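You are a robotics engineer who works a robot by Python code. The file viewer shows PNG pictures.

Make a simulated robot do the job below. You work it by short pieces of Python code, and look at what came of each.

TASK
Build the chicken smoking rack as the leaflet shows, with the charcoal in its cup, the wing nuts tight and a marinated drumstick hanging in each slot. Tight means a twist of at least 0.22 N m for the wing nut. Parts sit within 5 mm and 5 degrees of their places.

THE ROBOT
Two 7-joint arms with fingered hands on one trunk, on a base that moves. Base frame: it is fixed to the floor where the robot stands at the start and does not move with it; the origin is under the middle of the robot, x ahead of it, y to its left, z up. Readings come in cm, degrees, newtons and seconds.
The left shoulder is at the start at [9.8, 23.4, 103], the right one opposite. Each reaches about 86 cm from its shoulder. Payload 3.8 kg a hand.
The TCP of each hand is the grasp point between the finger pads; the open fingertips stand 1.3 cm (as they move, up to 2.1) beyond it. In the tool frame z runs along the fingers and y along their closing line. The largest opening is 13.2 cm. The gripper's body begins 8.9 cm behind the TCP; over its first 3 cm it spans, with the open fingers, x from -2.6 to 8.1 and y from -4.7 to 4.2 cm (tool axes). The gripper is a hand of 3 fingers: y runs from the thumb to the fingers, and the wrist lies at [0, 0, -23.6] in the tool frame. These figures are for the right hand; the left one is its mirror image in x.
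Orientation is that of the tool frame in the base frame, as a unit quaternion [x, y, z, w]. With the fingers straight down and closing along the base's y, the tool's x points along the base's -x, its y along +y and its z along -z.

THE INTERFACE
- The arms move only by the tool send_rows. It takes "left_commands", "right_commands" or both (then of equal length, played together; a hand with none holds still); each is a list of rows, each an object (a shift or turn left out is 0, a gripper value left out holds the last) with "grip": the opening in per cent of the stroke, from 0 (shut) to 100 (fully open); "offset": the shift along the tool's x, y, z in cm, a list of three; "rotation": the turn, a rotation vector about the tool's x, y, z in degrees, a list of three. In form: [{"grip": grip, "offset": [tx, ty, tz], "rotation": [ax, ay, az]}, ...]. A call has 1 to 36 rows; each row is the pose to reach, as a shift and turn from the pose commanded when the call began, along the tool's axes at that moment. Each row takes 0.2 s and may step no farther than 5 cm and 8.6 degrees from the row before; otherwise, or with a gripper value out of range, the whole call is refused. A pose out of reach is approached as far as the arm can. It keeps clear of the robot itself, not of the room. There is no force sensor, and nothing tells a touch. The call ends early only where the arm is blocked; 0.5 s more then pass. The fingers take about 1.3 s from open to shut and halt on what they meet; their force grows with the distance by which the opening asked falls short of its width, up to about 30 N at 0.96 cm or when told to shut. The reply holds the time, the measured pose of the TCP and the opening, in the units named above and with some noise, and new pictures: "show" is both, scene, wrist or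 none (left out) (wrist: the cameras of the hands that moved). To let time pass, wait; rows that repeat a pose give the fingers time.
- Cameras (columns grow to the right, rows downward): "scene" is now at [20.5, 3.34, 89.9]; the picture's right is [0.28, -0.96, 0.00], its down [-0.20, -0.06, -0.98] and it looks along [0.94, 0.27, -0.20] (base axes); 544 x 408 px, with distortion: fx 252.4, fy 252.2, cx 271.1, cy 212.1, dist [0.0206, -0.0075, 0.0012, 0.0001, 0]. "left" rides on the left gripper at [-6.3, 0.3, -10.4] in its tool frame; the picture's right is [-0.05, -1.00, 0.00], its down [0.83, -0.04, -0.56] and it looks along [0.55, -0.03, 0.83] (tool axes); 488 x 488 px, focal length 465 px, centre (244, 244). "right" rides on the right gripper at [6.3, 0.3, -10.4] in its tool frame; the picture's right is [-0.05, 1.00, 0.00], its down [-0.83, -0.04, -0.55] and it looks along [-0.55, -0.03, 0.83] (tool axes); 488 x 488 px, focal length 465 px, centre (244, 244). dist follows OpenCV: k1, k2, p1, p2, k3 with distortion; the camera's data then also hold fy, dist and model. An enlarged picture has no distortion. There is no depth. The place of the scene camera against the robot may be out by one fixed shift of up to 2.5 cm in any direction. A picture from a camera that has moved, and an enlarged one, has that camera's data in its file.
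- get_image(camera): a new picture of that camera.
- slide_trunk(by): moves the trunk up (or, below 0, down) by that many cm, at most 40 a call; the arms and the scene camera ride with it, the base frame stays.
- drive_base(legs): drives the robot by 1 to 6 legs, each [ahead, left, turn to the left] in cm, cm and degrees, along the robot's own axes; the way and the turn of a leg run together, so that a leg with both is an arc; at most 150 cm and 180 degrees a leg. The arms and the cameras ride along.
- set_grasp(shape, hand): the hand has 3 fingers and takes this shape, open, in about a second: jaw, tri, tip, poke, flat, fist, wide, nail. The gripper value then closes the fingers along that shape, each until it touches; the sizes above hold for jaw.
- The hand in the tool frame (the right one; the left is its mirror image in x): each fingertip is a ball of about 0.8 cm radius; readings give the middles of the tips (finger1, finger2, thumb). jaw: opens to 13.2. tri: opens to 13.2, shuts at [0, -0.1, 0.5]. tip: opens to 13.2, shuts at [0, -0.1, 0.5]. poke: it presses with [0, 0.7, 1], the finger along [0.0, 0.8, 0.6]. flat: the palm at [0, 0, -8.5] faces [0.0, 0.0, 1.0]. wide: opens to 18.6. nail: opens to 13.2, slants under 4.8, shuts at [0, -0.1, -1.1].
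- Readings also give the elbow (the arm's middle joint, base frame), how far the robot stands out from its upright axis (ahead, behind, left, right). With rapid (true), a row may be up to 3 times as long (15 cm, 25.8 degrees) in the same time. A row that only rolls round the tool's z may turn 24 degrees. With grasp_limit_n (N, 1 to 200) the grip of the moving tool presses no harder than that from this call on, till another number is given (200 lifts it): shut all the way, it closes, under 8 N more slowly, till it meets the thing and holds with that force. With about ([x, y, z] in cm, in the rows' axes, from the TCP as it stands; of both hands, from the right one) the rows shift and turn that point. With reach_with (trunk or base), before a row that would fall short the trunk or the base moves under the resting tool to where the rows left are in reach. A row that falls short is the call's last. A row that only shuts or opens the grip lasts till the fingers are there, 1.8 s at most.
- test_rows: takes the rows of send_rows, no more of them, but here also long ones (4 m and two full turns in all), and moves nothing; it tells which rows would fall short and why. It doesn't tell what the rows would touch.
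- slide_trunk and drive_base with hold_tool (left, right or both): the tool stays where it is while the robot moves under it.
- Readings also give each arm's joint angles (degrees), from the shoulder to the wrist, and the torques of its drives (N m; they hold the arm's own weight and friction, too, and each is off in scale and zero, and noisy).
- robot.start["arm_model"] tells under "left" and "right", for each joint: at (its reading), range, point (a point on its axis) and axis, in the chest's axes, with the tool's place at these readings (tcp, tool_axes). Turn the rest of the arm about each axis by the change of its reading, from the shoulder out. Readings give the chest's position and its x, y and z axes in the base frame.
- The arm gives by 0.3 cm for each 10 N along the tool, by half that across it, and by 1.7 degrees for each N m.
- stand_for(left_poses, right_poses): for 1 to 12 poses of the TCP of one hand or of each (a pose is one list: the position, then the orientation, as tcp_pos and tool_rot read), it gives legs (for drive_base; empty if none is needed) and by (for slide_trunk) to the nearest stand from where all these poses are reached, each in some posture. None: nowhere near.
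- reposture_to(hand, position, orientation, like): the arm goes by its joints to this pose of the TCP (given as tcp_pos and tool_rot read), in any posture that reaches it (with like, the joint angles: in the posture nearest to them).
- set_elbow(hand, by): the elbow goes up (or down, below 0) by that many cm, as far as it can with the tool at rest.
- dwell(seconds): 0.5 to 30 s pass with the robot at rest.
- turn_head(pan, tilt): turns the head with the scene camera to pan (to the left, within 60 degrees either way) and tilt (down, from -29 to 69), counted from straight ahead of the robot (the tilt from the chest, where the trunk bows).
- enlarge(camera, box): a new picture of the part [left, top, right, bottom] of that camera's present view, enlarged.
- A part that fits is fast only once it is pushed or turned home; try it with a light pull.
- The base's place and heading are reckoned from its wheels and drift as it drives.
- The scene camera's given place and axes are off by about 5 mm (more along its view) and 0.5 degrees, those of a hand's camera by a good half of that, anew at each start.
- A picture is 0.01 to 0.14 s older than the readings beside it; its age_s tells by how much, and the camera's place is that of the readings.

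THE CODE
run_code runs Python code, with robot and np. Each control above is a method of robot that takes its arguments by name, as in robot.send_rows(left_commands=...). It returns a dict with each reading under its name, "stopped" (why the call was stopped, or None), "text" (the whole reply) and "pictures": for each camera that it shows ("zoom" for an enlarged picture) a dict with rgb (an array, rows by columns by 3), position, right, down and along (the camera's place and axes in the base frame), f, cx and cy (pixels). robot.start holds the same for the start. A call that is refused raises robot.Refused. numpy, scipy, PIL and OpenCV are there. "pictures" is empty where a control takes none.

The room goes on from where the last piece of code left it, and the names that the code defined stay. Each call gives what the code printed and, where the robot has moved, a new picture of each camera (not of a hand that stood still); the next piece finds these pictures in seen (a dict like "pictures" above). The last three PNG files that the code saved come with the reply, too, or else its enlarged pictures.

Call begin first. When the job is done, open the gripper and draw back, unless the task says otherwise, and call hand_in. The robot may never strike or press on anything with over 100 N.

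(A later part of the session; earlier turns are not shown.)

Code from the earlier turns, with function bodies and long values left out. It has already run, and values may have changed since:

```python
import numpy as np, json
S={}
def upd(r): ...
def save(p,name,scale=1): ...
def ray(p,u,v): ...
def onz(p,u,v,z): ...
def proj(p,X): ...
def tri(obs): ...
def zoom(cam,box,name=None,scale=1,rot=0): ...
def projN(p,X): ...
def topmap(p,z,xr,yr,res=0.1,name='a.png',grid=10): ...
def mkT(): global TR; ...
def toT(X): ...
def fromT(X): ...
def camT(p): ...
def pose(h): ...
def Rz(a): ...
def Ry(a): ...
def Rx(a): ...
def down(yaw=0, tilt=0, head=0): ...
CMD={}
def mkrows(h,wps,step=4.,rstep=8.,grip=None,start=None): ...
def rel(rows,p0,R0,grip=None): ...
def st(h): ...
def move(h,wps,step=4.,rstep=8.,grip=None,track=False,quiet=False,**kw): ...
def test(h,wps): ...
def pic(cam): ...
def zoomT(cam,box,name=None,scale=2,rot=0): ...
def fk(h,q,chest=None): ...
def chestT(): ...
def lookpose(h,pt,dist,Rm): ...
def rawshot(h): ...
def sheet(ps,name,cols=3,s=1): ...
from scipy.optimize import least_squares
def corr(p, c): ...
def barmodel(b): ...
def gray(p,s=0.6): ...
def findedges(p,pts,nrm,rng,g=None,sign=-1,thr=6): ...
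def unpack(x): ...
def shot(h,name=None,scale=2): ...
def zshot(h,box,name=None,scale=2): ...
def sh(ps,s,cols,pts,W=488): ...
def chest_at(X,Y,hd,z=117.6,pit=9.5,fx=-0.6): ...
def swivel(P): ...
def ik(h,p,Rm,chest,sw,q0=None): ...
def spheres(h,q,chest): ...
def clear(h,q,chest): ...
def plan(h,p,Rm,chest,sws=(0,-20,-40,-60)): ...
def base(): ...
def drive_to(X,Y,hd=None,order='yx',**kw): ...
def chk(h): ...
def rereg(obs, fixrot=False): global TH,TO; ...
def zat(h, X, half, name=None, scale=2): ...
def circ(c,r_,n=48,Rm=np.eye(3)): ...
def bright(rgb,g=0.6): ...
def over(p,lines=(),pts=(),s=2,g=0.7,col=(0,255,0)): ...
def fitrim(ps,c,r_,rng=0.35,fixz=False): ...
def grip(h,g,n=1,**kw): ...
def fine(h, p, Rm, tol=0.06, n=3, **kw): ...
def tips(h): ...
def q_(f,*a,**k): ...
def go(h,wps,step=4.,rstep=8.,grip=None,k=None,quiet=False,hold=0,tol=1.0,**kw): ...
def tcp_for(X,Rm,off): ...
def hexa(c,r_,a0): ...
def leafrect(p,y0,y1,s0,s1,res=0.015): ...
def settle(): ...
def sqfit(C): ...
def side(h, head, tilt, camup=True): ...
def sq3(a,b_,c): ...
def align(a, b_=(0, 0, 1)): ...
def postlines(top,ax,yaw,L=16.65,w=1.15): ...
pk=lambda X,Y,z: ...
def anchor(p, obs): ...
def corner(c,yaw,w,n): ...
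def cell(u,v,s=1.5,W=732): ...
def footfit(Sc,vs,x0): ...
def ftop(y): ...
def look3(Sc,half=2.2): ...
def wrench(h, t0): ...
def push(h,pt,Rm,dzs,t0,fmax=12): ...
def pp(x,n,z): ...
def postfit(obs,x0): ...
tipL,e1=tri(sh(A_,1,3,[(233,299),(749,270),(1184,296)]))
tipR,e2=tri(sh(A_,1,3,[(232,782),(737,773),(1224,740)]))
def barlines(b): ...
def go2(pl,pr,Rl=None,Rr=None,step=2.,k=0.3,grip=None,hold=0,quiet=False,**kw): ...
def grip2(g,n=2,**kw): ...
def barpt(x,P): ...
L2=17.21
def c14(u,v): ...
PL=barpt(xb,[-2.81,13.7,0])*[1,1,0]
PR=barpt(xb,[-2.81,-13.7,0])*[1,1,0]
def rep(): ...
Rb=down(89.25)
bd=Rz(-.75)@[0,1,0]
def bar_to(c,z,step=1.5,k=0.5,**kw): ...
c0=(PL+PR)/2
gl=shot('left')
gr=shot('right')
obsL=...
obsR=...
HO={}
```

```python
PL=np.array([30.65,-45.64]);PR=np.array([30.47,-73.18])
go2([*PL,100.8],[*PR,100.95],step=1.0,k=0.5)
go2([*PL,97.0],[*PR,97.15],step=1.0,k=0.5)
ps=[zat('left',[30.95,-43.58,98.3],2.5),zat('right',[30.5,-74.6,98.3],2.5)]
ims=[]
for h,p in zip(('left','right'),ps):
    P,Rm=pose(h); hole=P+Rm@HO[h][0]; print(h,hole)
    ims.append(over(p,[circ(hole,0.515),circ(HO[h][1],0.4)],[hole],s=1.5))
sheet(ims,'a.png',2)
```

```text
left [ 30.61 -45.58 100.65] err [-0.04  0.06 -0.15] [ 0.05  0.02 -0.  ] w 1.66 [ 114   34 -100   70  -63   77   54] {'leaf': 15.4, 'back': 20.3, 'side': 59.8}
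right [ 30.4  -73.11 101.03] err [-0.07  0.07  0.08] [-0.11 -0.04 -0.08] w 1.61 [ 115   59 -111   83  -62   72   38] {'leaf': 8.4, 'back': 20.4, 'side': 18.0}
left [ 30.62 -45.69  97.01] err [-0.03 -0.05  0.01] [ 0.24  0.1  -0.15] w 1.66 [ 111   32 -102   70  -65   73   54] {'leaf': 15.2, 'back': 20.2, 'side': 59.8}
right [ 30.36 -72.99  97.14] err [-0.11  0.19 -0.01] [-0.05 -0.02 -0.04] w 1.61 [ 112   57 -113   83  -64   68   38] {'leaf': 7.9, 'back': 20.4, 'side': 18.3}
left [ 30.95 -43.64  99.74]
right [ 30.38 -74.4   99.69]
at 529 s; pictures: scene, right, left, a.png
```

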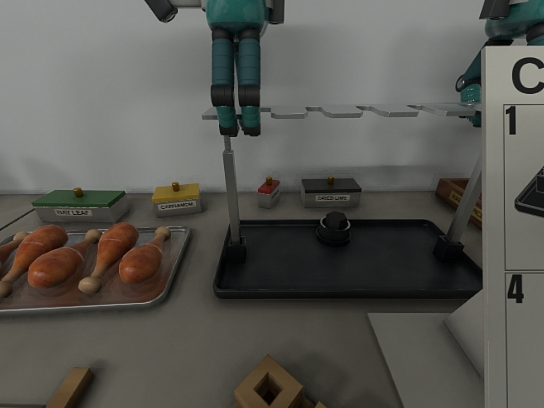

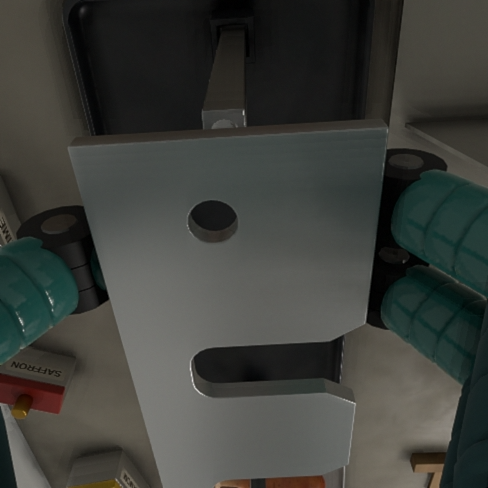

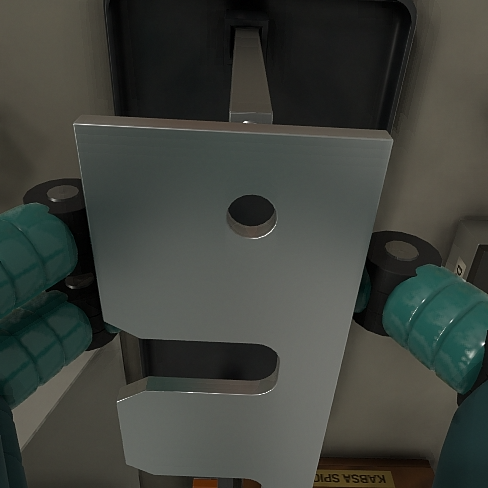

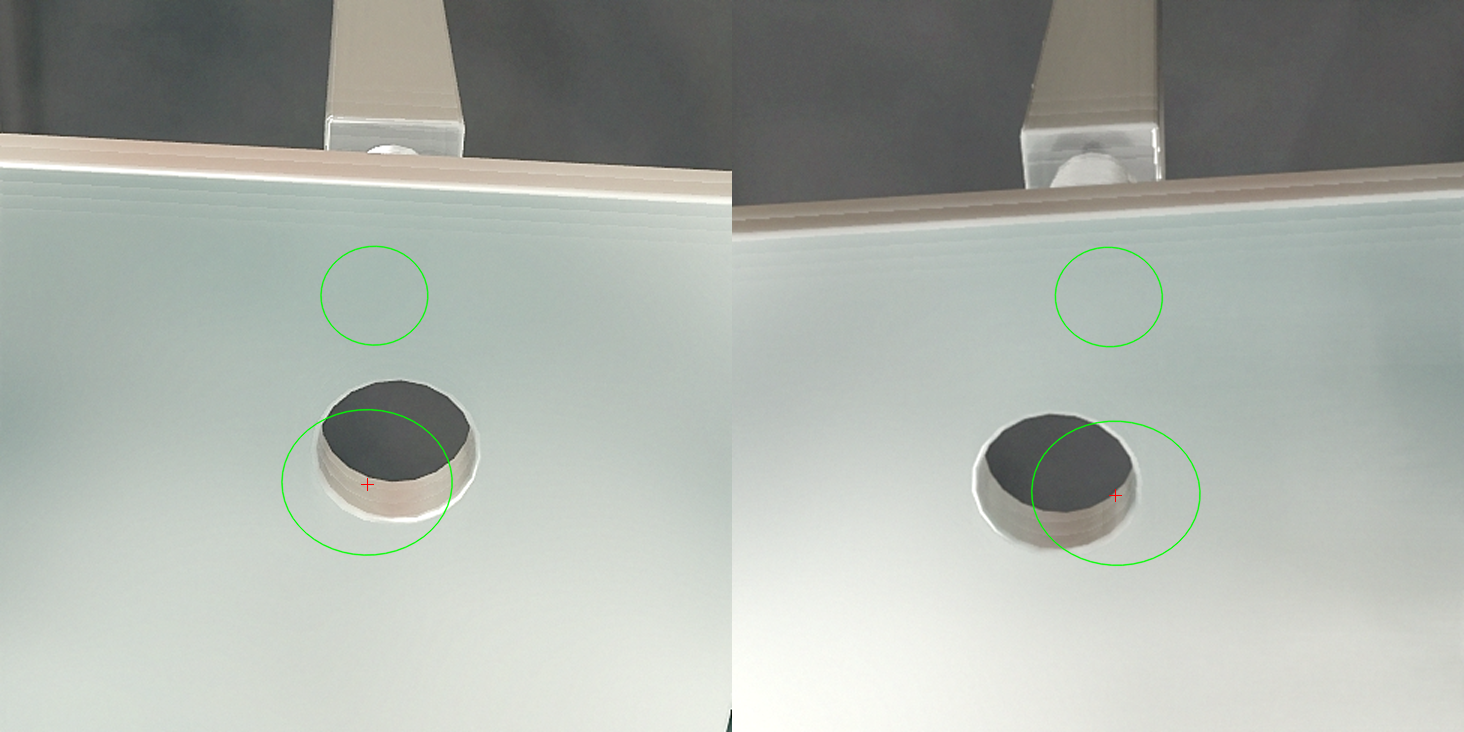

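```python
pl=shot('left');pr=shot('right')
sheet([over(pl,s=1.5),over(pr,s=1.5)],'a.png',2)
print(tips('left'),tips('right'),S['left_fingertips'],S['right_fingertips'])
```

```text
[[ 28.95 -44.4   98.16]
 [ 29.01 -46.92  98.04]
 [ 32.31 -45.74  98.2 ]] [[ 28.69 -74.26  98.24]
 [ 28.76 -71.72  98.19]
 [ 32.03 -73.03  98.27]] [[-1.28, 1.69, -1.14], [1.24, 1.59, -1.04], [0.02, -1.69, -1.19]] [[1.3, 1.65, -1.1], [-1.24, 1.62, -1.05], [0.02, -1.67, -1.13]]
at 529 s; pictures: a.png
```

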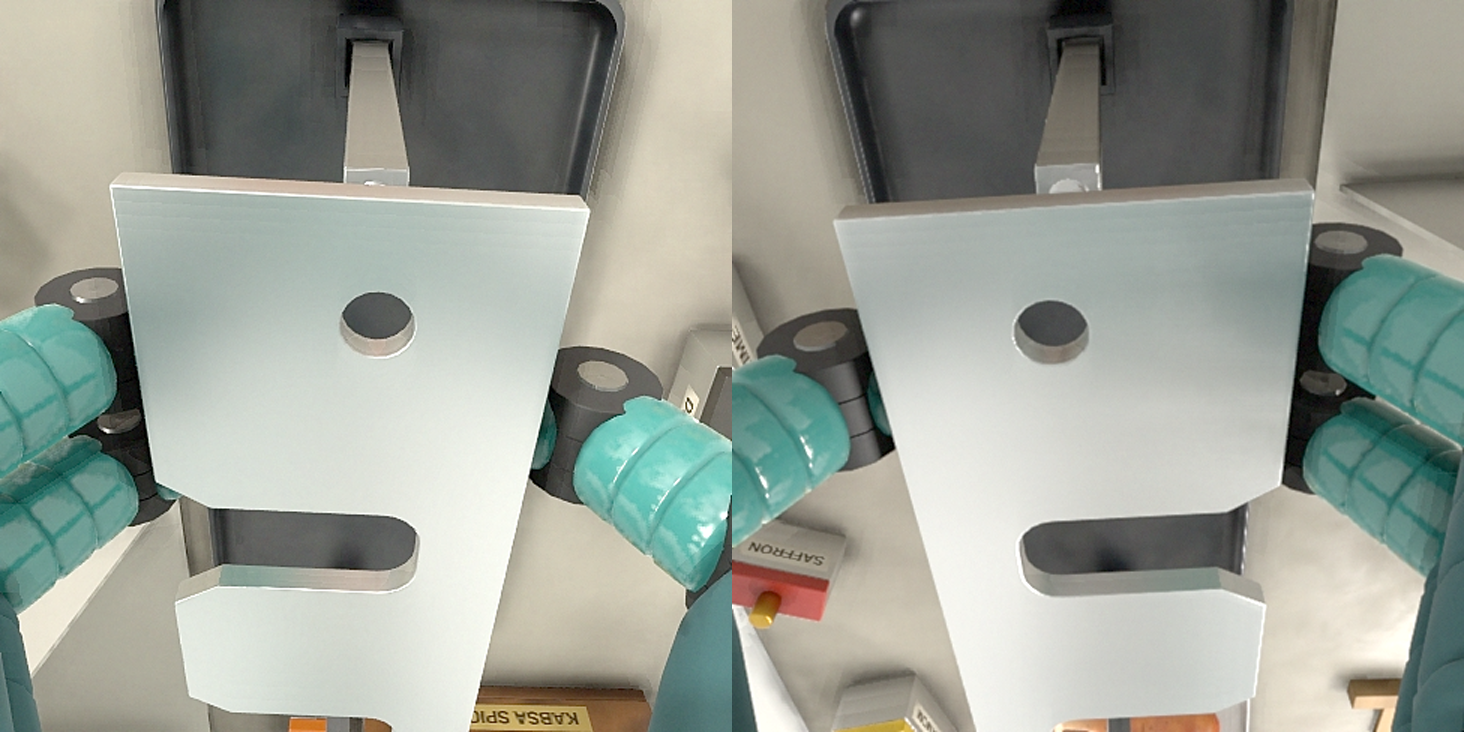

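```python
def fitbar(obs,x0):
    def f(x): return np.concatenate([proj(p,barpt(x,P))-uv for p,uv,P in obs])
    s=least_squares(f,x0); print('res',np.round(s.fun,1)); return s.x
oL=[(pl,cell(111,186),[-5.62,17.21,0]),(pl,cell(588,211),[0,17.21,0]),(pl,cell(378,325),[-2.38,15.47,0]),(pl,cell(418,555),[-1.54,11.2,0]),(pl,cell(158,480),[-5.62,12.7,0]),(pl,cell(176,602),[-5.62,9.7,0]),(pl,cell(189,696),[-5.62,7.1,0])]
oR=[(pr,cell(1314,193),[-5.62,-17.21,0]),(pr,cell(835,222),[0,-17.21,0]),(pr,cell(1051,332),[-2.38,-15.47,0]),(pr,cell(1018,560),[-1.54,-11.2,0]),(pr,cell(1282,484),[-5.62,-12.7,0]),(pr,cell(1265,604),[-5.62,-9.7,0]),(pr,cell(1256,695),[-5.62,-7.1,0])]
x0=np.array([33.2,-59,99.6,-.7,0,0])
for o in (oL,oR,oL+oR):
    x=fitbar(o,x0); print(x,barpt(x,[-2.38,15.47,0]),barpt(x,[-2.38,-15.47,0]))
xb=x
# post shoulder outer corners
for p,a,b in((ps[0],(330,121),(463,123)),(ps[1],(1024,127),(1159,122))):
    A=onz(p,*cell(*a),94.95);B=onz(p,*cell(*b),94.95);print(A,B,(A+B)/2,np.linalg.norm(A-B))
```

```text
res [ 0.5  0.3 -0.2 -1.5  0.9  1.8 -1.4  0.4 -1.  -2.   0.3  2.9  0.6 -1.6]
[ 33.42 -59.09  99.71  -0.44  -0.65  -0.82] [ 31.16 -43.6   99.46] [ 30.92 -74.54  99.9 ]
res [ 0.2 -0.3 -0.3 -1.7 -0.8  2.4  3.4  0.1 -1.4 -1.9 -0.1  2.8 -0.9 -1.1]
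[ 33.3  -58.98  99.62  -0.59  -0.44  -0.03] [ 31.08 -43.49  99.6 ] [ 30.76 -74.43  99.61]
res [-0.8 -1.5  2.6 -1.9  1.7  1.4 -1.7  0.  -2.2 -2.3 -1.1  2.4 -0.9 -2.6
  2.2 -1.5 -2.4 -3.8 -1.4  1.6  2.4  0.  -0.9 -1.6 -0.2  3.2 -1.3 -0.7]
[ 33.35 -59.05  99.62  -0.76  -0.33  -0.29] [ 31.17 -43.55  99.53] [ 30.76 -74.49  99.69]
[ 30.61 -42.97  94.95] [ 31.75 -42.94  94.95] [ 31.18 -42.95  94.95] 1.130701642980926
[ 31.19 -75.24  94.95] [ 30.05 -75.21  94.95] [ 30.62 -75.23  94.95] 1.1480926512789948
at 529 s; pictures: none, as the robot has not moved
```

```python
PL=pose('left')[0][:2]+[0,-0.05];PR=pose('right')[0][:2]+[-0.14,-0.08]
go2([*PL,95.3],[*PR,95.4],step=0.4,k=0.5)
ps=[zat('left',[31.1,-43.55,97.5],1.8),zat('right',[30.6,-74.6,97.5],1.8)]
sheet([over(p,s=1.5) for p in ps],'a.png',2)
tq={h:np.array(S[h+'_joint torques']) for h in('left','right')}
```

```text
left [ 30.7  -45.78  95.35] err [ 0.08 -0.03  0.05] [ 0.12  0.05 -0.08] w 1.66 [ 110   31 -103   70  -66   71   54] {'leaf': 15.3, 'back': 20.2, 'side': 59.8}
right [ 30.14 -73.16  95.26] err [-0.08 -0.1  -0.14] [ 0.02 -0.12  0.24] w 1.61 [ 110   57 -113   84  -65   66   39] {'leaf': 7.8, 'back': 20.7, 'side': 18.3}
at 530 s; pictures: scene, right, left, a.png
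```

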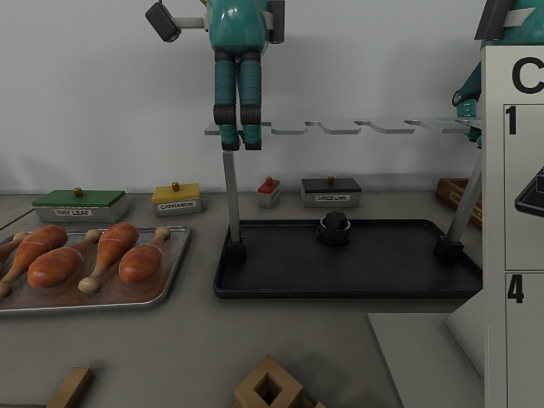

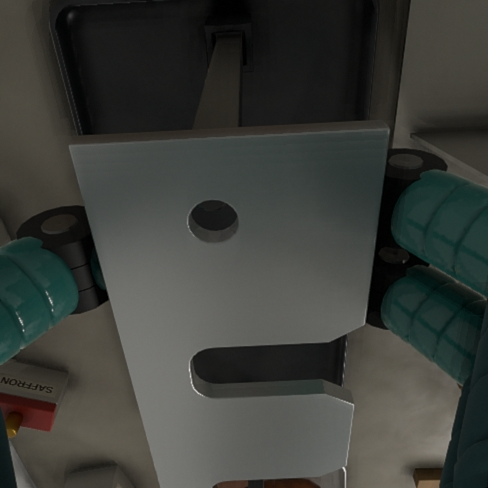

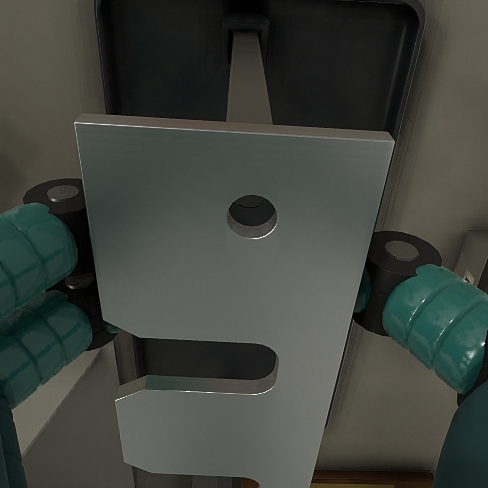

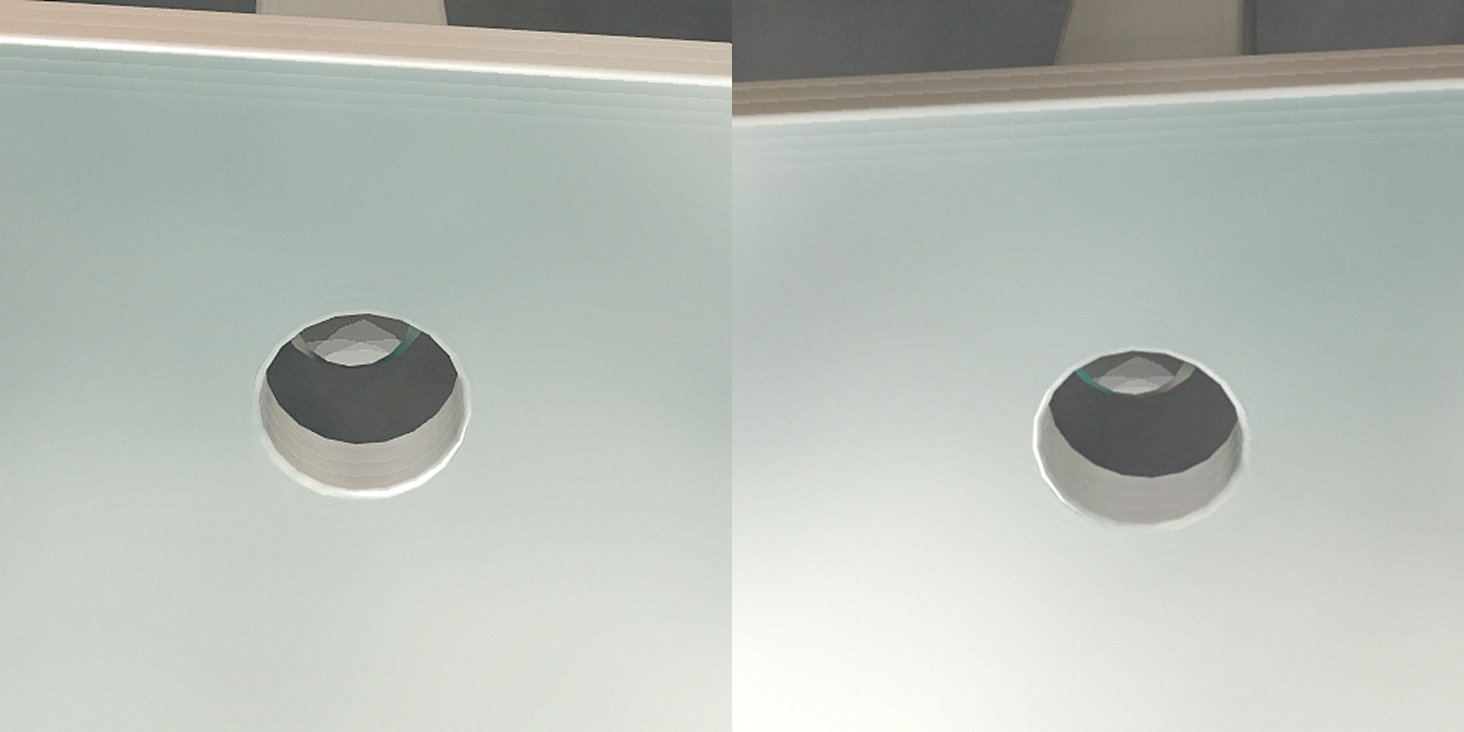

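```python
a=CMD['left'][0].copy();b=CMD['right'][0].copy()
go2(a-[0,0,.85],b-[0,0,.85],step=0.15,k=0)
ps=[zat('left',[31.1,-43.55,97.2],1.8),zat('right',[30.6,-74.6,97.2],1.8)]
sheet([over(p,s=1.5) for p in ps],'a.png',2)
print([wrench(h,tq[h]).round(0) for h in tq])
```

```text
left [ 30.68 -45.8   94.46] err [ 0.02 -0.04 -0.02] [-0.   -0.12 -0.04] w 1.66 [ 109   31 -103   70  -66   71   54] {'leaf': 15.1, 'back': 20.2, 'side': 59.7}
right [ 30.46 -73.12  94.44] err [ 0.29 -0.01 -0.04] [-0.03  0.05 -0.03] w 1.61 [ 110   56 -113   83  -65   65   39] {'leaf': 8.2, 'back': 20.5, 'side': 18.4}
[array([-0.,  0.,  0.]), array([-1., -1.,  0.])]
at 531 s; pictures: scene, right, left, a.png
```

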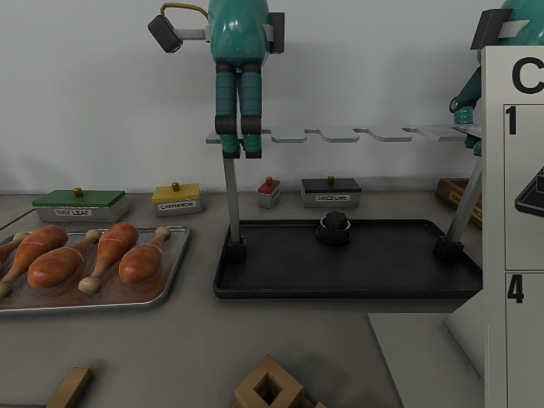

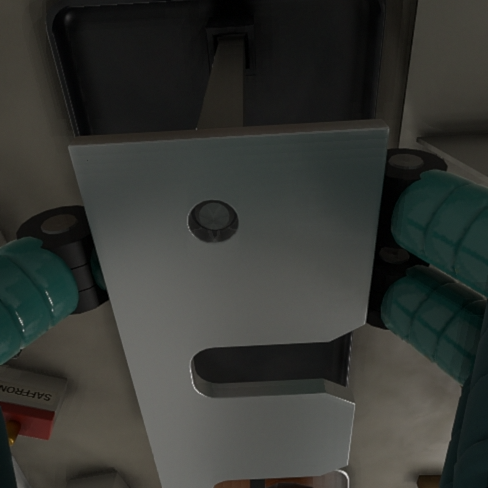

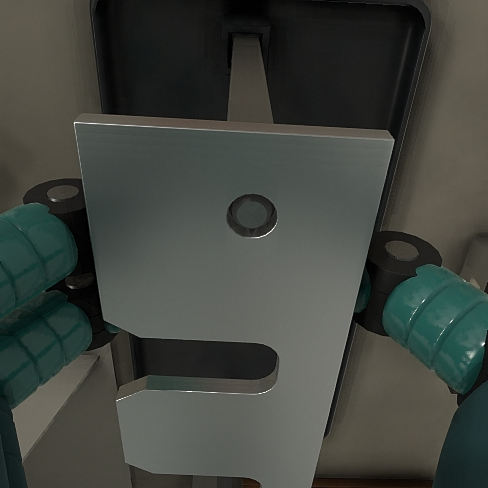

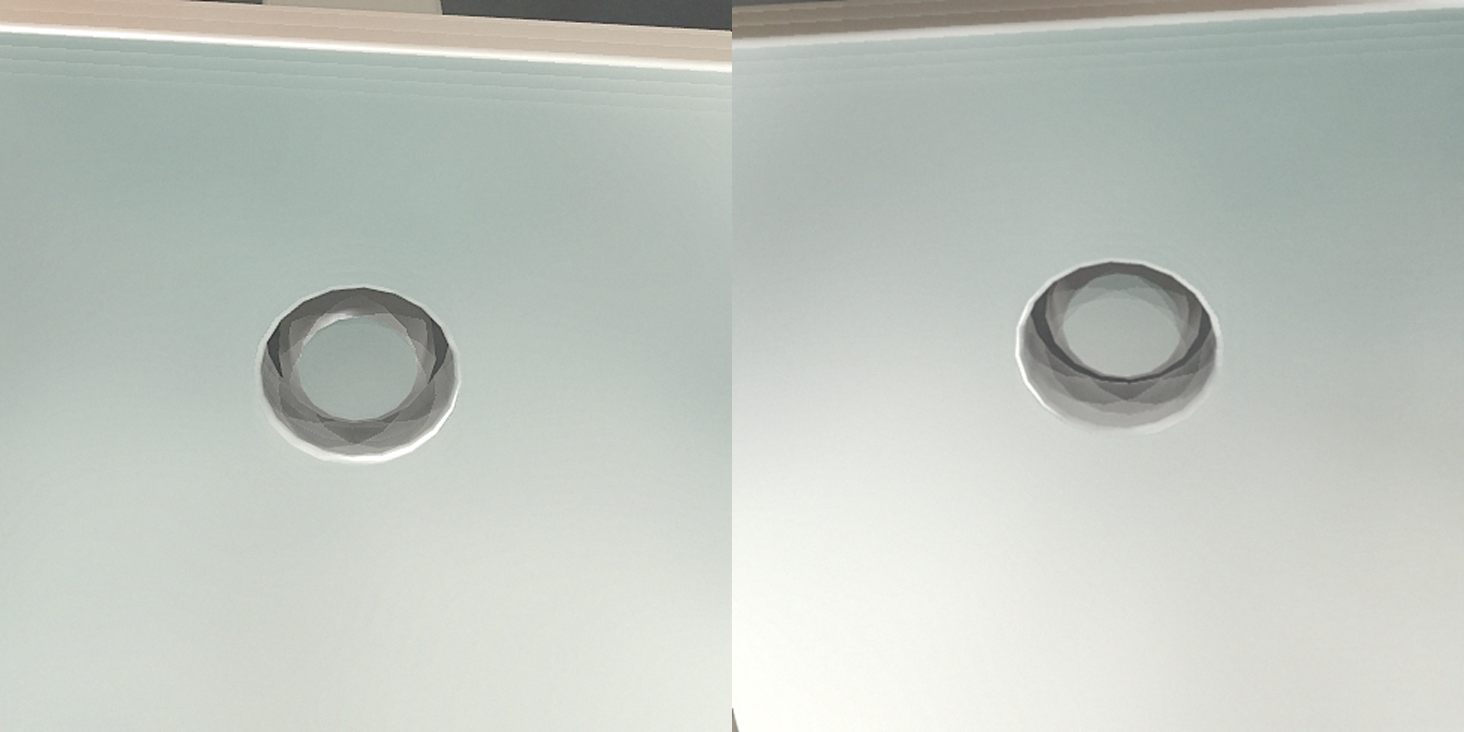

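```python
a=CMD['left'][0].copy();b=CMD['right'][0].copy()
go2(a-[0,0,1.0],b-[0,0,1.0],step=0.2,k=0)
print([wrench(h,tq[h]).round(0) for h in tq])
p1=[shot('left'),shot('right')]
go2(a-[0,0,2.1],b-[0,0,2.1],step=0.2,k=0)
print([wrench(h,tq[h]).round(0) for h in tq])
sheet([over(p,s=1.) for p in p1+[shot('left'),shot('right')]],'a.png',2)
```

```text
left [ 30.61 -45.77  93.49] err [-0.05 -0.01  0.02] [-0.11 -0.17 -0.04] w 1.66 [ 108   31 -104   70  -67   70   55] {'leaf': 15.0, 'back': 20.3, 'side': 59.8}
right [ 29.99 -73.13  93.66] err [-0.19 -0.01  0.18] [-0.03  0.05 -0.03] w 1.61 [ 109   56 -113   84  -66   64   39] {'leaf': 8.3, 'back': 20.7, 'side': 18.3}
[array([ 0., -1., -0.]), array([-1., -1.,  1.])]
left [ 30.57 -45.69  92.28] err [-0.08  0.07 -0.09] [ 0.1  -0.08 -0.04] w 1.66 [ 107   30 -104   70  -67   69   55] {'leaf': 15.0, 'back': 20.2, 'side': 59.7}
right [ 30.3  -73.21  92.37] err [ 0.12 -0.1  -0.01] [-0.03  0.05 -0.03] w 1.72 [ 107   56 -114   83  -66   63   39] {'leaf': 8.8, 'back': 20.7, 'side': 18.4}
[array([ 1., -1., -0.]), array([ 2., -0., -2.])]
at 534 s; pictures: scene, right, left, a.png
```

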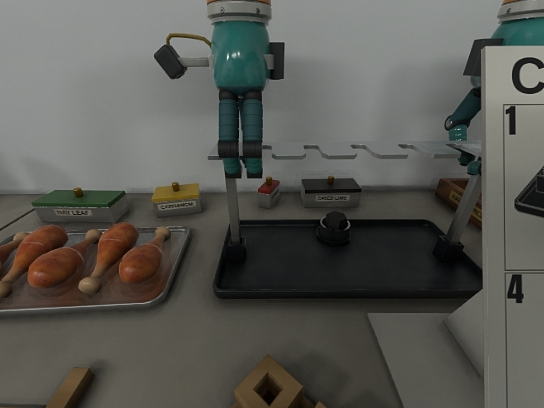

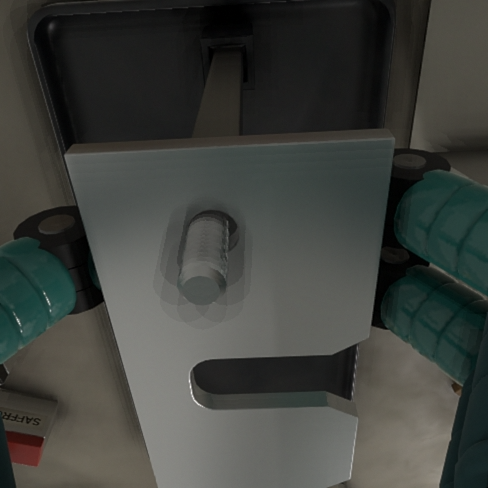

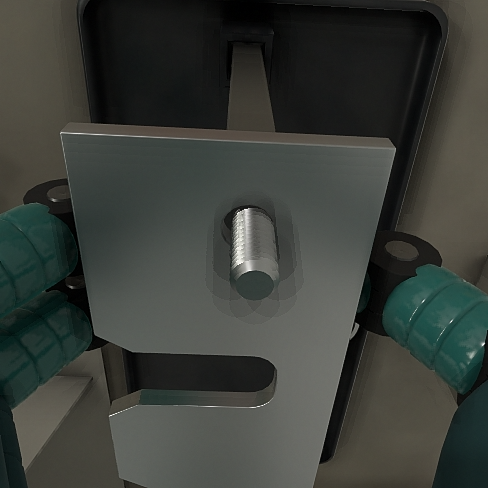

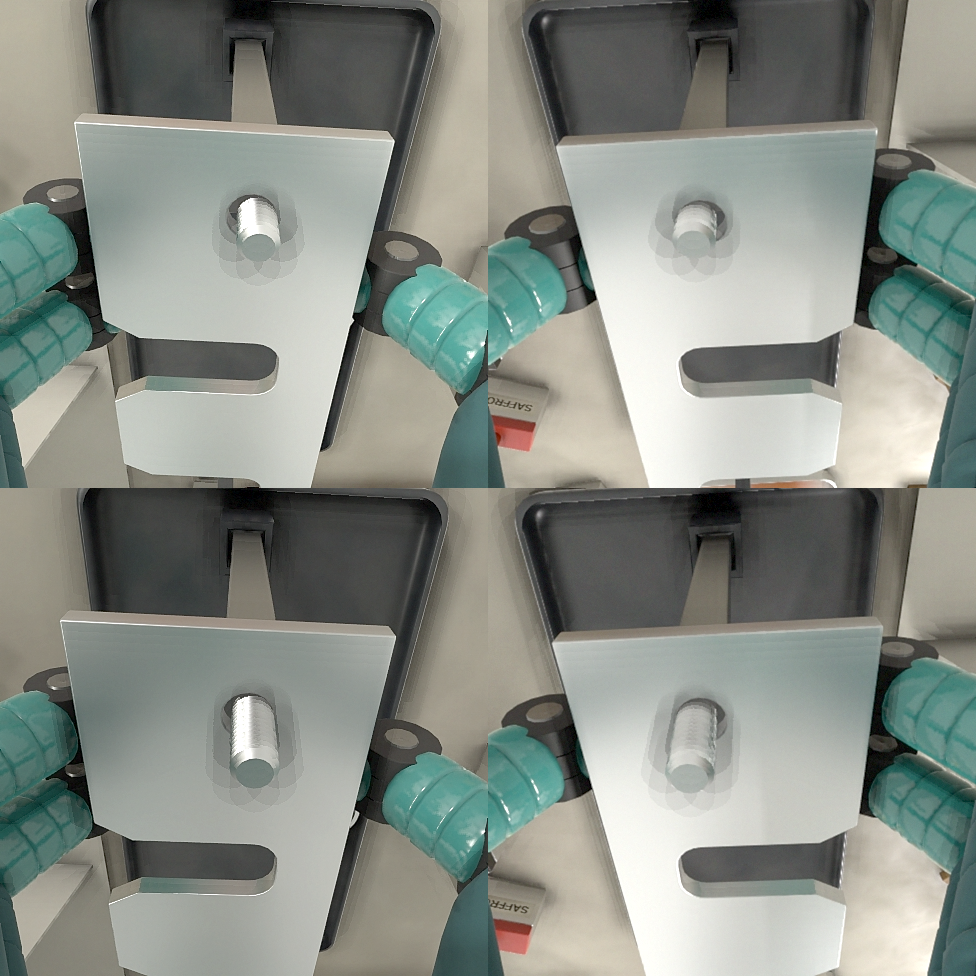

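```python
grip2(30,3); grip2(45,3); grip2(70,4)
print(tips('left'),tips('right'))
a=CMD['left'][0].copy();b=CMD['right'][0].copy()
go2(a+[0,0,8],b+[0,0,8],step=1.5,k=0.3)
pl=shot('left');pr=shot('right')
sheet([over(pl,s=1.5),over(pr,s=1.5)],'a.png',2)
```

```text
[[ 25.18 -44.42  91.79]
 [ 25.18 -46.85  91.79]
 [ 36.16 -45.75  91.95]] [[ 24.84 -74.26  91.93]
 [ 24.88 -71.95  91.89]
 [ 35.87 -73.27  91.98]]
left [ 30.53 -45.97 100.29] err [-0.13 -0.22 -0.08] [-0.05 -0.02  0.11] w 9.12 [ 114   33 -100   70  -64   76   54] {'leaf': 15.2, 'back': 20.3, 'side': 59.5}
right [ 30.12 -73.34 100.45] err [-0.06 -0.23  0.07] [ 0.11 -0.02 -0.03] w 9.19 [ 114   59 -110   83  -63   72   38] {'leaf': 8.1, 'back': 20.6, 'side': 17.9}
at 540 s; pictures: scene, right, left, a.png
```

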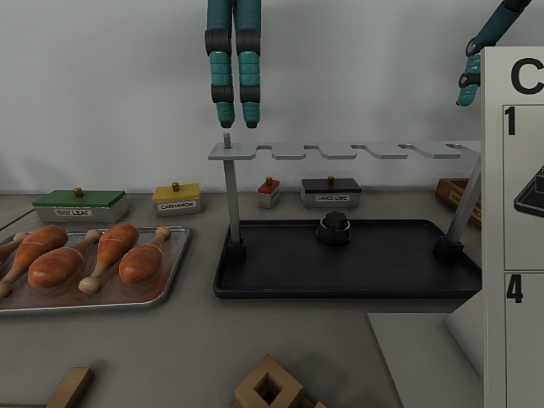

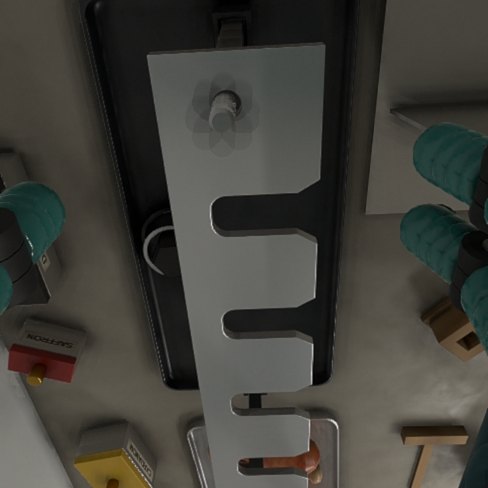

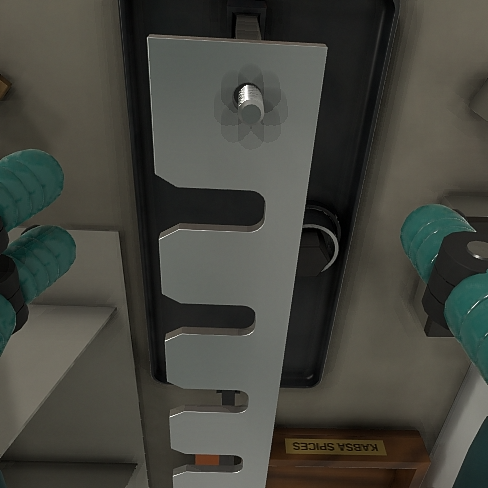

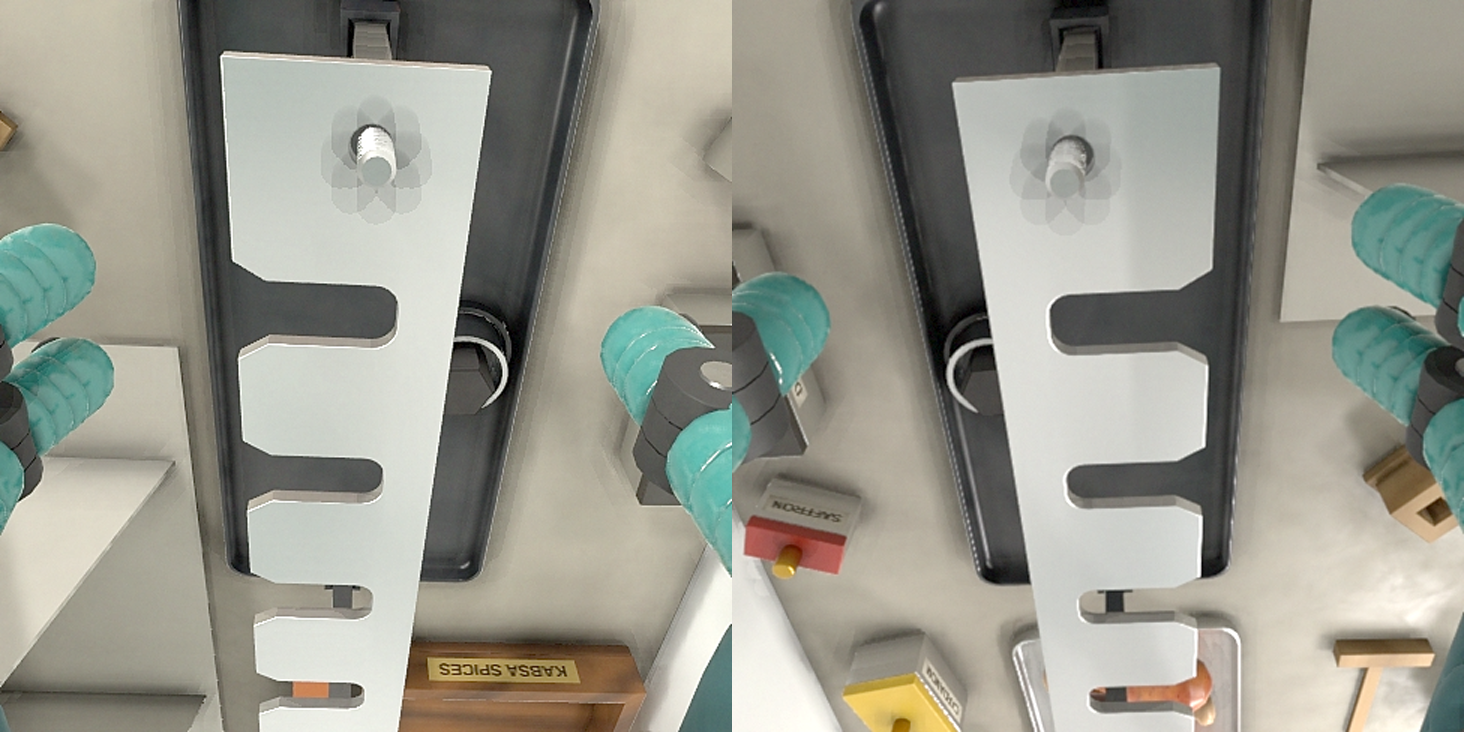

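```python
oL=[(pl,cell(222,57),[-5.62,17.21,0]),(pl,cell(490,70),[0,17.21,0]),(pl,cell(398,318),[-1.54,11.2,0]),(pl,cell(383,482),[-1.54,5.6,0]),(pl,cell(372,604),[-1.54,0,0]),(pl,cell(364,697),[-1.54,-5.6,0])]
oR=[(pr,cell(1219,68),[-5.62,-17.21,0]),(pr,cell(953,82),[0,-17.21,0]),(pr,cell(1048,326),[-1.54,-11.2,0]),(pr,cell(1063,487),[-1.54,-5.6,0]),(pr,cell(1077,609),[-1.54,0,0]),(pr,cell(1088,701),[-1.54,5.6,0])]
xb=fitbar(oL+oR,np.array([33.2,-59,95.5,-.7,0,0])); print(xb,barpt(xb,[-2.38,15.47,0]),barpt(xb,[-2.38,-15.47,0]))
print(onz(pl,*cell(377,171),97.15),onz(pr,*cell(1066,183),97.15))
print([ (j['range']) for j in robot.start['arm_model']['right']['joints']] if 'joints' in robot.start['arm_model']['right'] else robot.start['arm_model']['right'])
```

```text
res [-1.2 -0.6  2.4 -0.5 -0.8  0.5 -0.9  0.1 -1.1 -0.5 -1.6 -0.2  0.6  0.8
 -2.1 -1.5 -0.2  0.1  0.9  0.4 -0.3 -1.  -1.3 -0.6]
[ 33.2  -59.14  95.16  -1.04   3.68   0.06] [ 31.11 -43.63  95.33] [ 30.54 -74.57  95.3 ]
[ 31.12 -43.54  97.15] [ 30.51 -74.65  97.15]
{'at': [129.61, 72.68, -63.62, 82.05, -75.76, 115.16, 133.57], 'range': [[-66.0, 170.0], [-23.0, 147.0], [-147.0, 147.0], [2.0, 144.0], [-164.0, 164.0], [-115.0, 115.0], [-172.0, 172.0]], 'point': [[2.0, -17.39, 0.0], [3.57, -23.3, 3.19], [7.79, -29.89, 8.88], [18.49, -43.1, 24.02], [22.92, -39.45, 32.17], [29.86, -26.82, 46.38], [32.7, -26.82, 41.67]], 'axis': [[0.0, -0.9553, 0.2955], [0.6375, -0.2277, -0.736], [0.4365, -0.6805, 0.5886], [-0.8532, -0.1055, 0.5108], [0.3432, 0.624, 0.7021], [-0.5905, 0.7246, -0.3553], [0.5152, -0.0004, -0.8571]], 'slides': [False, False, False, False, False, False, False], 'tcp': [42.04, -26.83, 26.12], 'tool_axes': [[-0.8571, 0.0001, -0.5152], [0.0003, 1.0, -0.0003], [0.5152, -0.0004, -0.8571]]}
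at 540 s; pictures: none, as the robot has not moved
```

```python
a=CMD['left'][0].copy();b=CMD['right'][0].copy()
go2(a+[0,0,6],b+[0,0,10],step=3,k=0.3)
upd(robot.set_grasp(shape='jaw',hand='left'));upd(robot.set_grasp(shape='jaw',hand='right'))
R1=down(101.3)
test('left',[([18,-36,100],R1),([3.4,-37.4,90],R1),([3.4,-37.4,79.5],R1)])
plan('left',[3.4,-37.4,79.5],R1,chestT(),sws=(20,40,60))
print(base(),chestT())
```

```text
left [ 30.37 -45.84 106.37] err [-0.25 -0.02  0.02] [-0.1  -0.16  0.08] w 9.13 [119  34 -99  68 -60  82  52] {'leaf': 17.0, 'back': 20.4, 'side': 59.6}
right [ 30.17 -73.17 110.6 ] err [0.01 0.01 0.2 ] [-0.07  0.05 -0.02] w 9.19 [ 123   60 -109   78  -58   83   35] {'leaf': 13.9, 'back': 20.6, 'side': 18.6}
every row is in reach
left fingertips at the last pose, as now bent (base frame): [[54.1, -9.9, 79.1], [56.1, -11.3, 79.1], [63.4, 1.8, 79.2]]
  sw 20 20 err 0.00 [ 123.   20. -144.  131. -132.   22.  161.] elb [ 10. -31. 131.] {'leaf': 17.4, 'back': 40.6, 'side': 68.2}
  sw 40 40 err 0.00 [ 112.   33. -133.  132. -119.   38.  139.] elb [ 12. -22. 128.] {'leaf': 17.4, 'back': 39.2, 'side': 68.2}
  sw 60 60 err 0.00 [  97.   44. -117.  132. -117.   55.  127.] elb [ 11. -15. 121.] {'leaf': 17.4, 'back': 39.9, 'side': 68.2}
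(np.float64(-22.57182247126928), np.float64(-49.091763414937404), np.float64(-0.3080417554776318)) (array([-23.96, -49.06, 118.05]), array([[ 0.99,  0.01,  0.14],
       [-0.01,  1.  , -0.  ],
       [-0.14,  0.  ,  0.99]]))
at 543 s; pictures: scene, right, left
```

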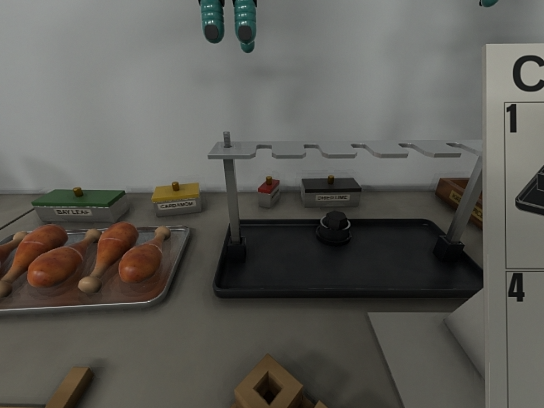

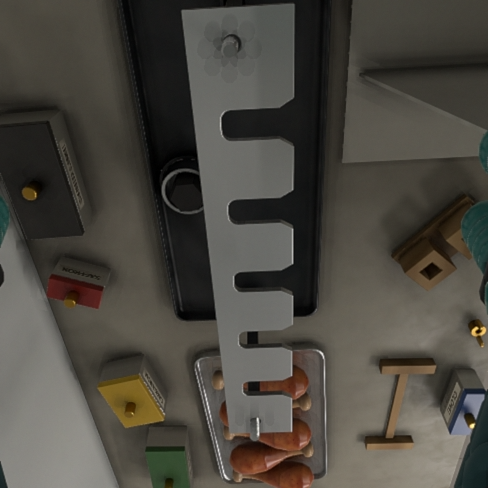

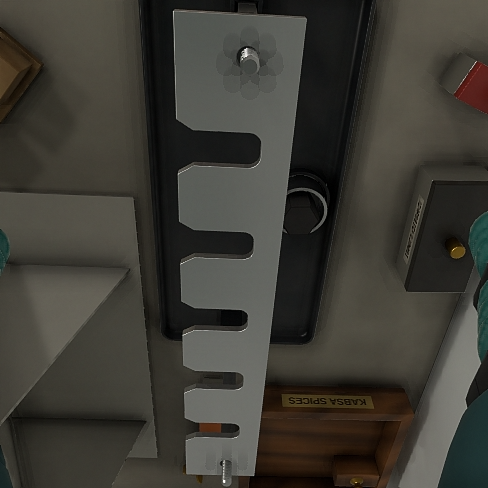

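```python
CMD.pop('left',None)
go('left',[([20,-38,105],down(95)),([8,-37.4,93],R1)],grip=45)
go('left',[([7,-37.4,86],R1)])
n1=zat('left',[3.4,-37.4,79],3)
go('left',[([10,-37.4,85],down(140))])
n2=zat('left',[3.4,-37.4,79],3)
sheet([over(n1,s=1.5),over(n2,s=1.5)],'a.png',2)
```

```text
left [  7.93 -37.29  93.03] err [-0.07  0.11  0.03] 0.5 w 5.9 q [ 118   55 -113  133  -85   55  105] sw 56 {'leaf': 18.4, 'back': 42.8, 'side': 68.4}
left [  6.98 -37.31  86.13] err [-0.02  0.09  0.13] 0.4 w 5.9 q [ 110   49 -117  132 -100   51  115] sw 54 {'leaf': 17.6, 'back': 41.4, 'side': 68.3}
left [ 10.32 -37.34  85.07] err [0.32 0.06 0.07] 0.3 w 5.9 q [ 106   49 -114  125  -97   53  146] sw 57 {'leaf': 17.8, 'back': 40.6, 'side': 69.0}
at 548 s; pictures: scene, left, a.png
```

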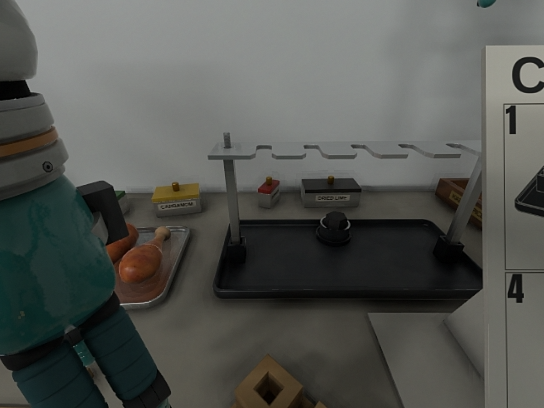

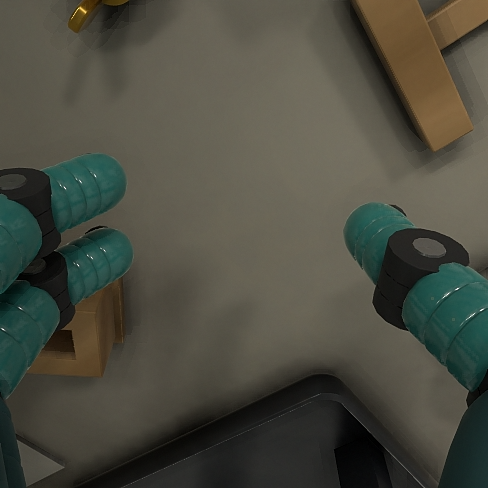

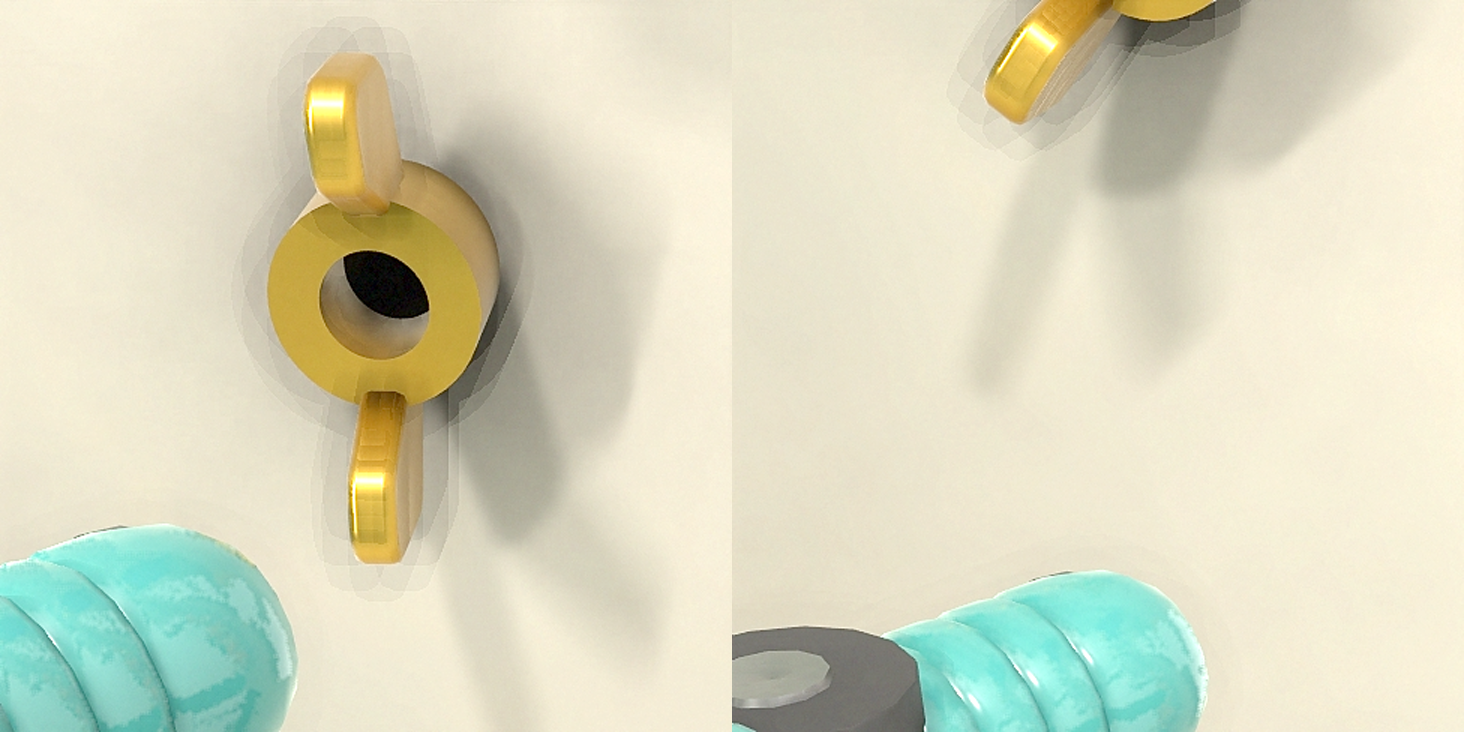

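```python
go('left',[([12,-37.4,88],down(100)),([18,-36.5,86],down(8))],grip=70)
n3=zat('left',[3.4,-37.4,79],3)
sheet([over(n1,s=1.5),over(n3,s=1.5)],'a.png',2)
```

```text
left [ 18.28 -36.4   85.85] err [ 0.28  0.1  -0.15] 0.3 w 8.89 q [ 105   50 -112  110  -86   55   -6] sw 58 {'leaf': 19.8, 'back': 29.0, 'side': 69.8}
at 552 s; pictures: scene, left, a.png
```

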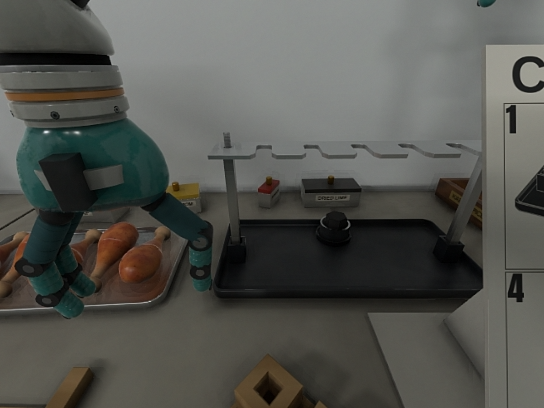

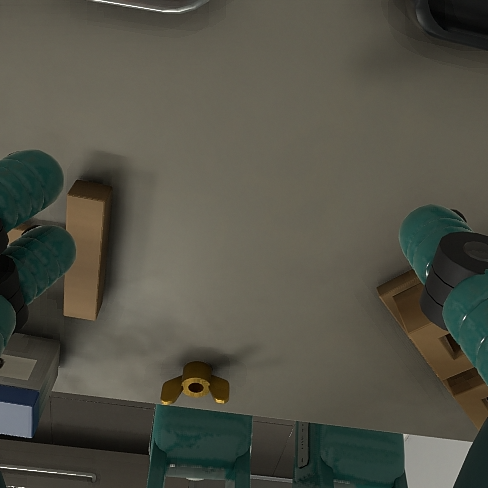

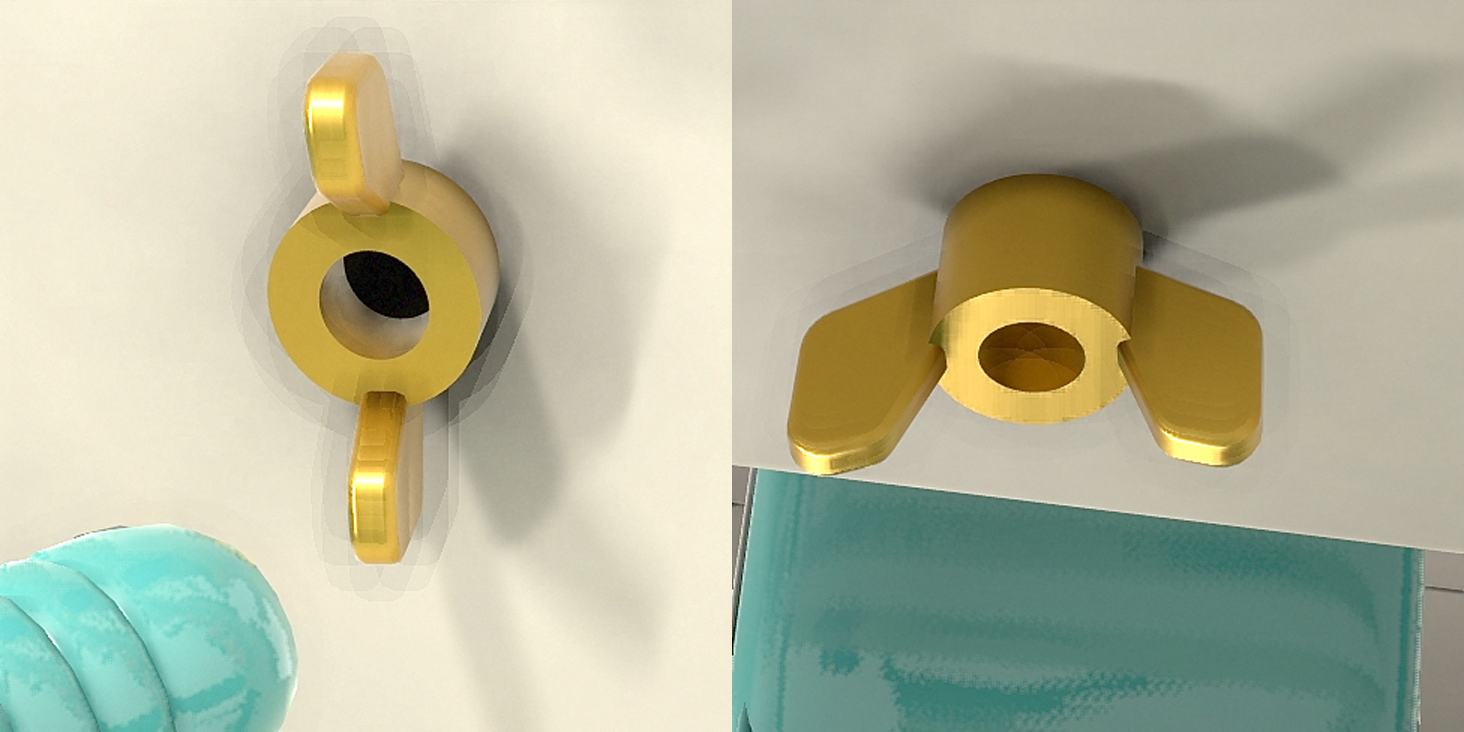

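```python
c,e=tri([(n1,*cell(374,304)),(n3,*cell(1031,356))]);print('hub top',c,e)
wa,e=tri([(n1,*cell(329,105)),(n3,*cell(830,468))]);print('wing a',wa,e)
wb,e=tri([(n1,*cell(373,500)),(n3,*cell(1210,458))]);print('wing b',wb,e)
d=wa-wb;hd=np.degrees(np.arctan2(d[1],d[0]));print(hd,np.linalg.norm(d))
print('hub d',np.linalg.norm(onz(n1,*cell(268,298),c[2])-onz(n1,*cell(481,310),c[2])),'bore',np.linalg.norm(onz(n1,*cell(319,301),c[2])-onz(n1,*cell(429,307),c[2])))
u=np.array([d[0],d[1],0]);u/=np.linalg.norm(u);nrm=np.array([u[1],-u[0],0])
for uv in [(938,272),(815,322),(803,345),(788,440),(810,462),(880,450),(938,345),(1137,266),(1250,308),(1262,330),(1260,425),(1230,450),(1170,436),(1122,340)]:
    o,dd=ray(n3,*cell(*uv)); t=((c+0.18*nrm-o)@nrm)/(dd@nrm); X=o+t*dd; print(uv,round((X-c)@u,2),round(X[2]-78,2))
o,dd=ray(n3,*cell(1040,173)); t=((c+0.8*nrm-o)@nrm)/(dd@nrm); print('hub foot',o+t*dd)
print('thick',np.linalg.norm(onz(n1,*cell(350,510),wb[2])-onz(n1,*cell(397,510),wb[2])))
```

```text
hub top [  3.4  -36.86  79.  ] [0.01, 0.01]
wing a [  2.99 -35.27  79.93] [0.1, 0.1]
wing b [  3.68 -38.24  79.94] [0.1, 0.1]
103.07449465382567 3.046936082467301
hub d 1.7133915508007642 bore 0.8849379368235784
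(938, 272) 0.83 0.24
(815, 322) 1.8 0.72
(803, 345) 1.87 0.95
(788, 440) 1.86 1.88
(810, 462) 1.66 2.1
(880, 450) 1.11 2.01
(938, 345) 0.76 0.99
(1137, 266) -0.84 0.24
(1250, 308) -1.8 0.72
(1262, 330) -1.9 0.95
(1260, 425) -1.9 1.88
(1230, 450) -1.67 2.11
(1170, 436) -1.19 1.96
(1122, 340) -0.75 1.0
hub foot [  4.19 -36.72  77.75]
thick 0.3796883154128194
at 552 s; pictures: none, as the robot has not moved
```

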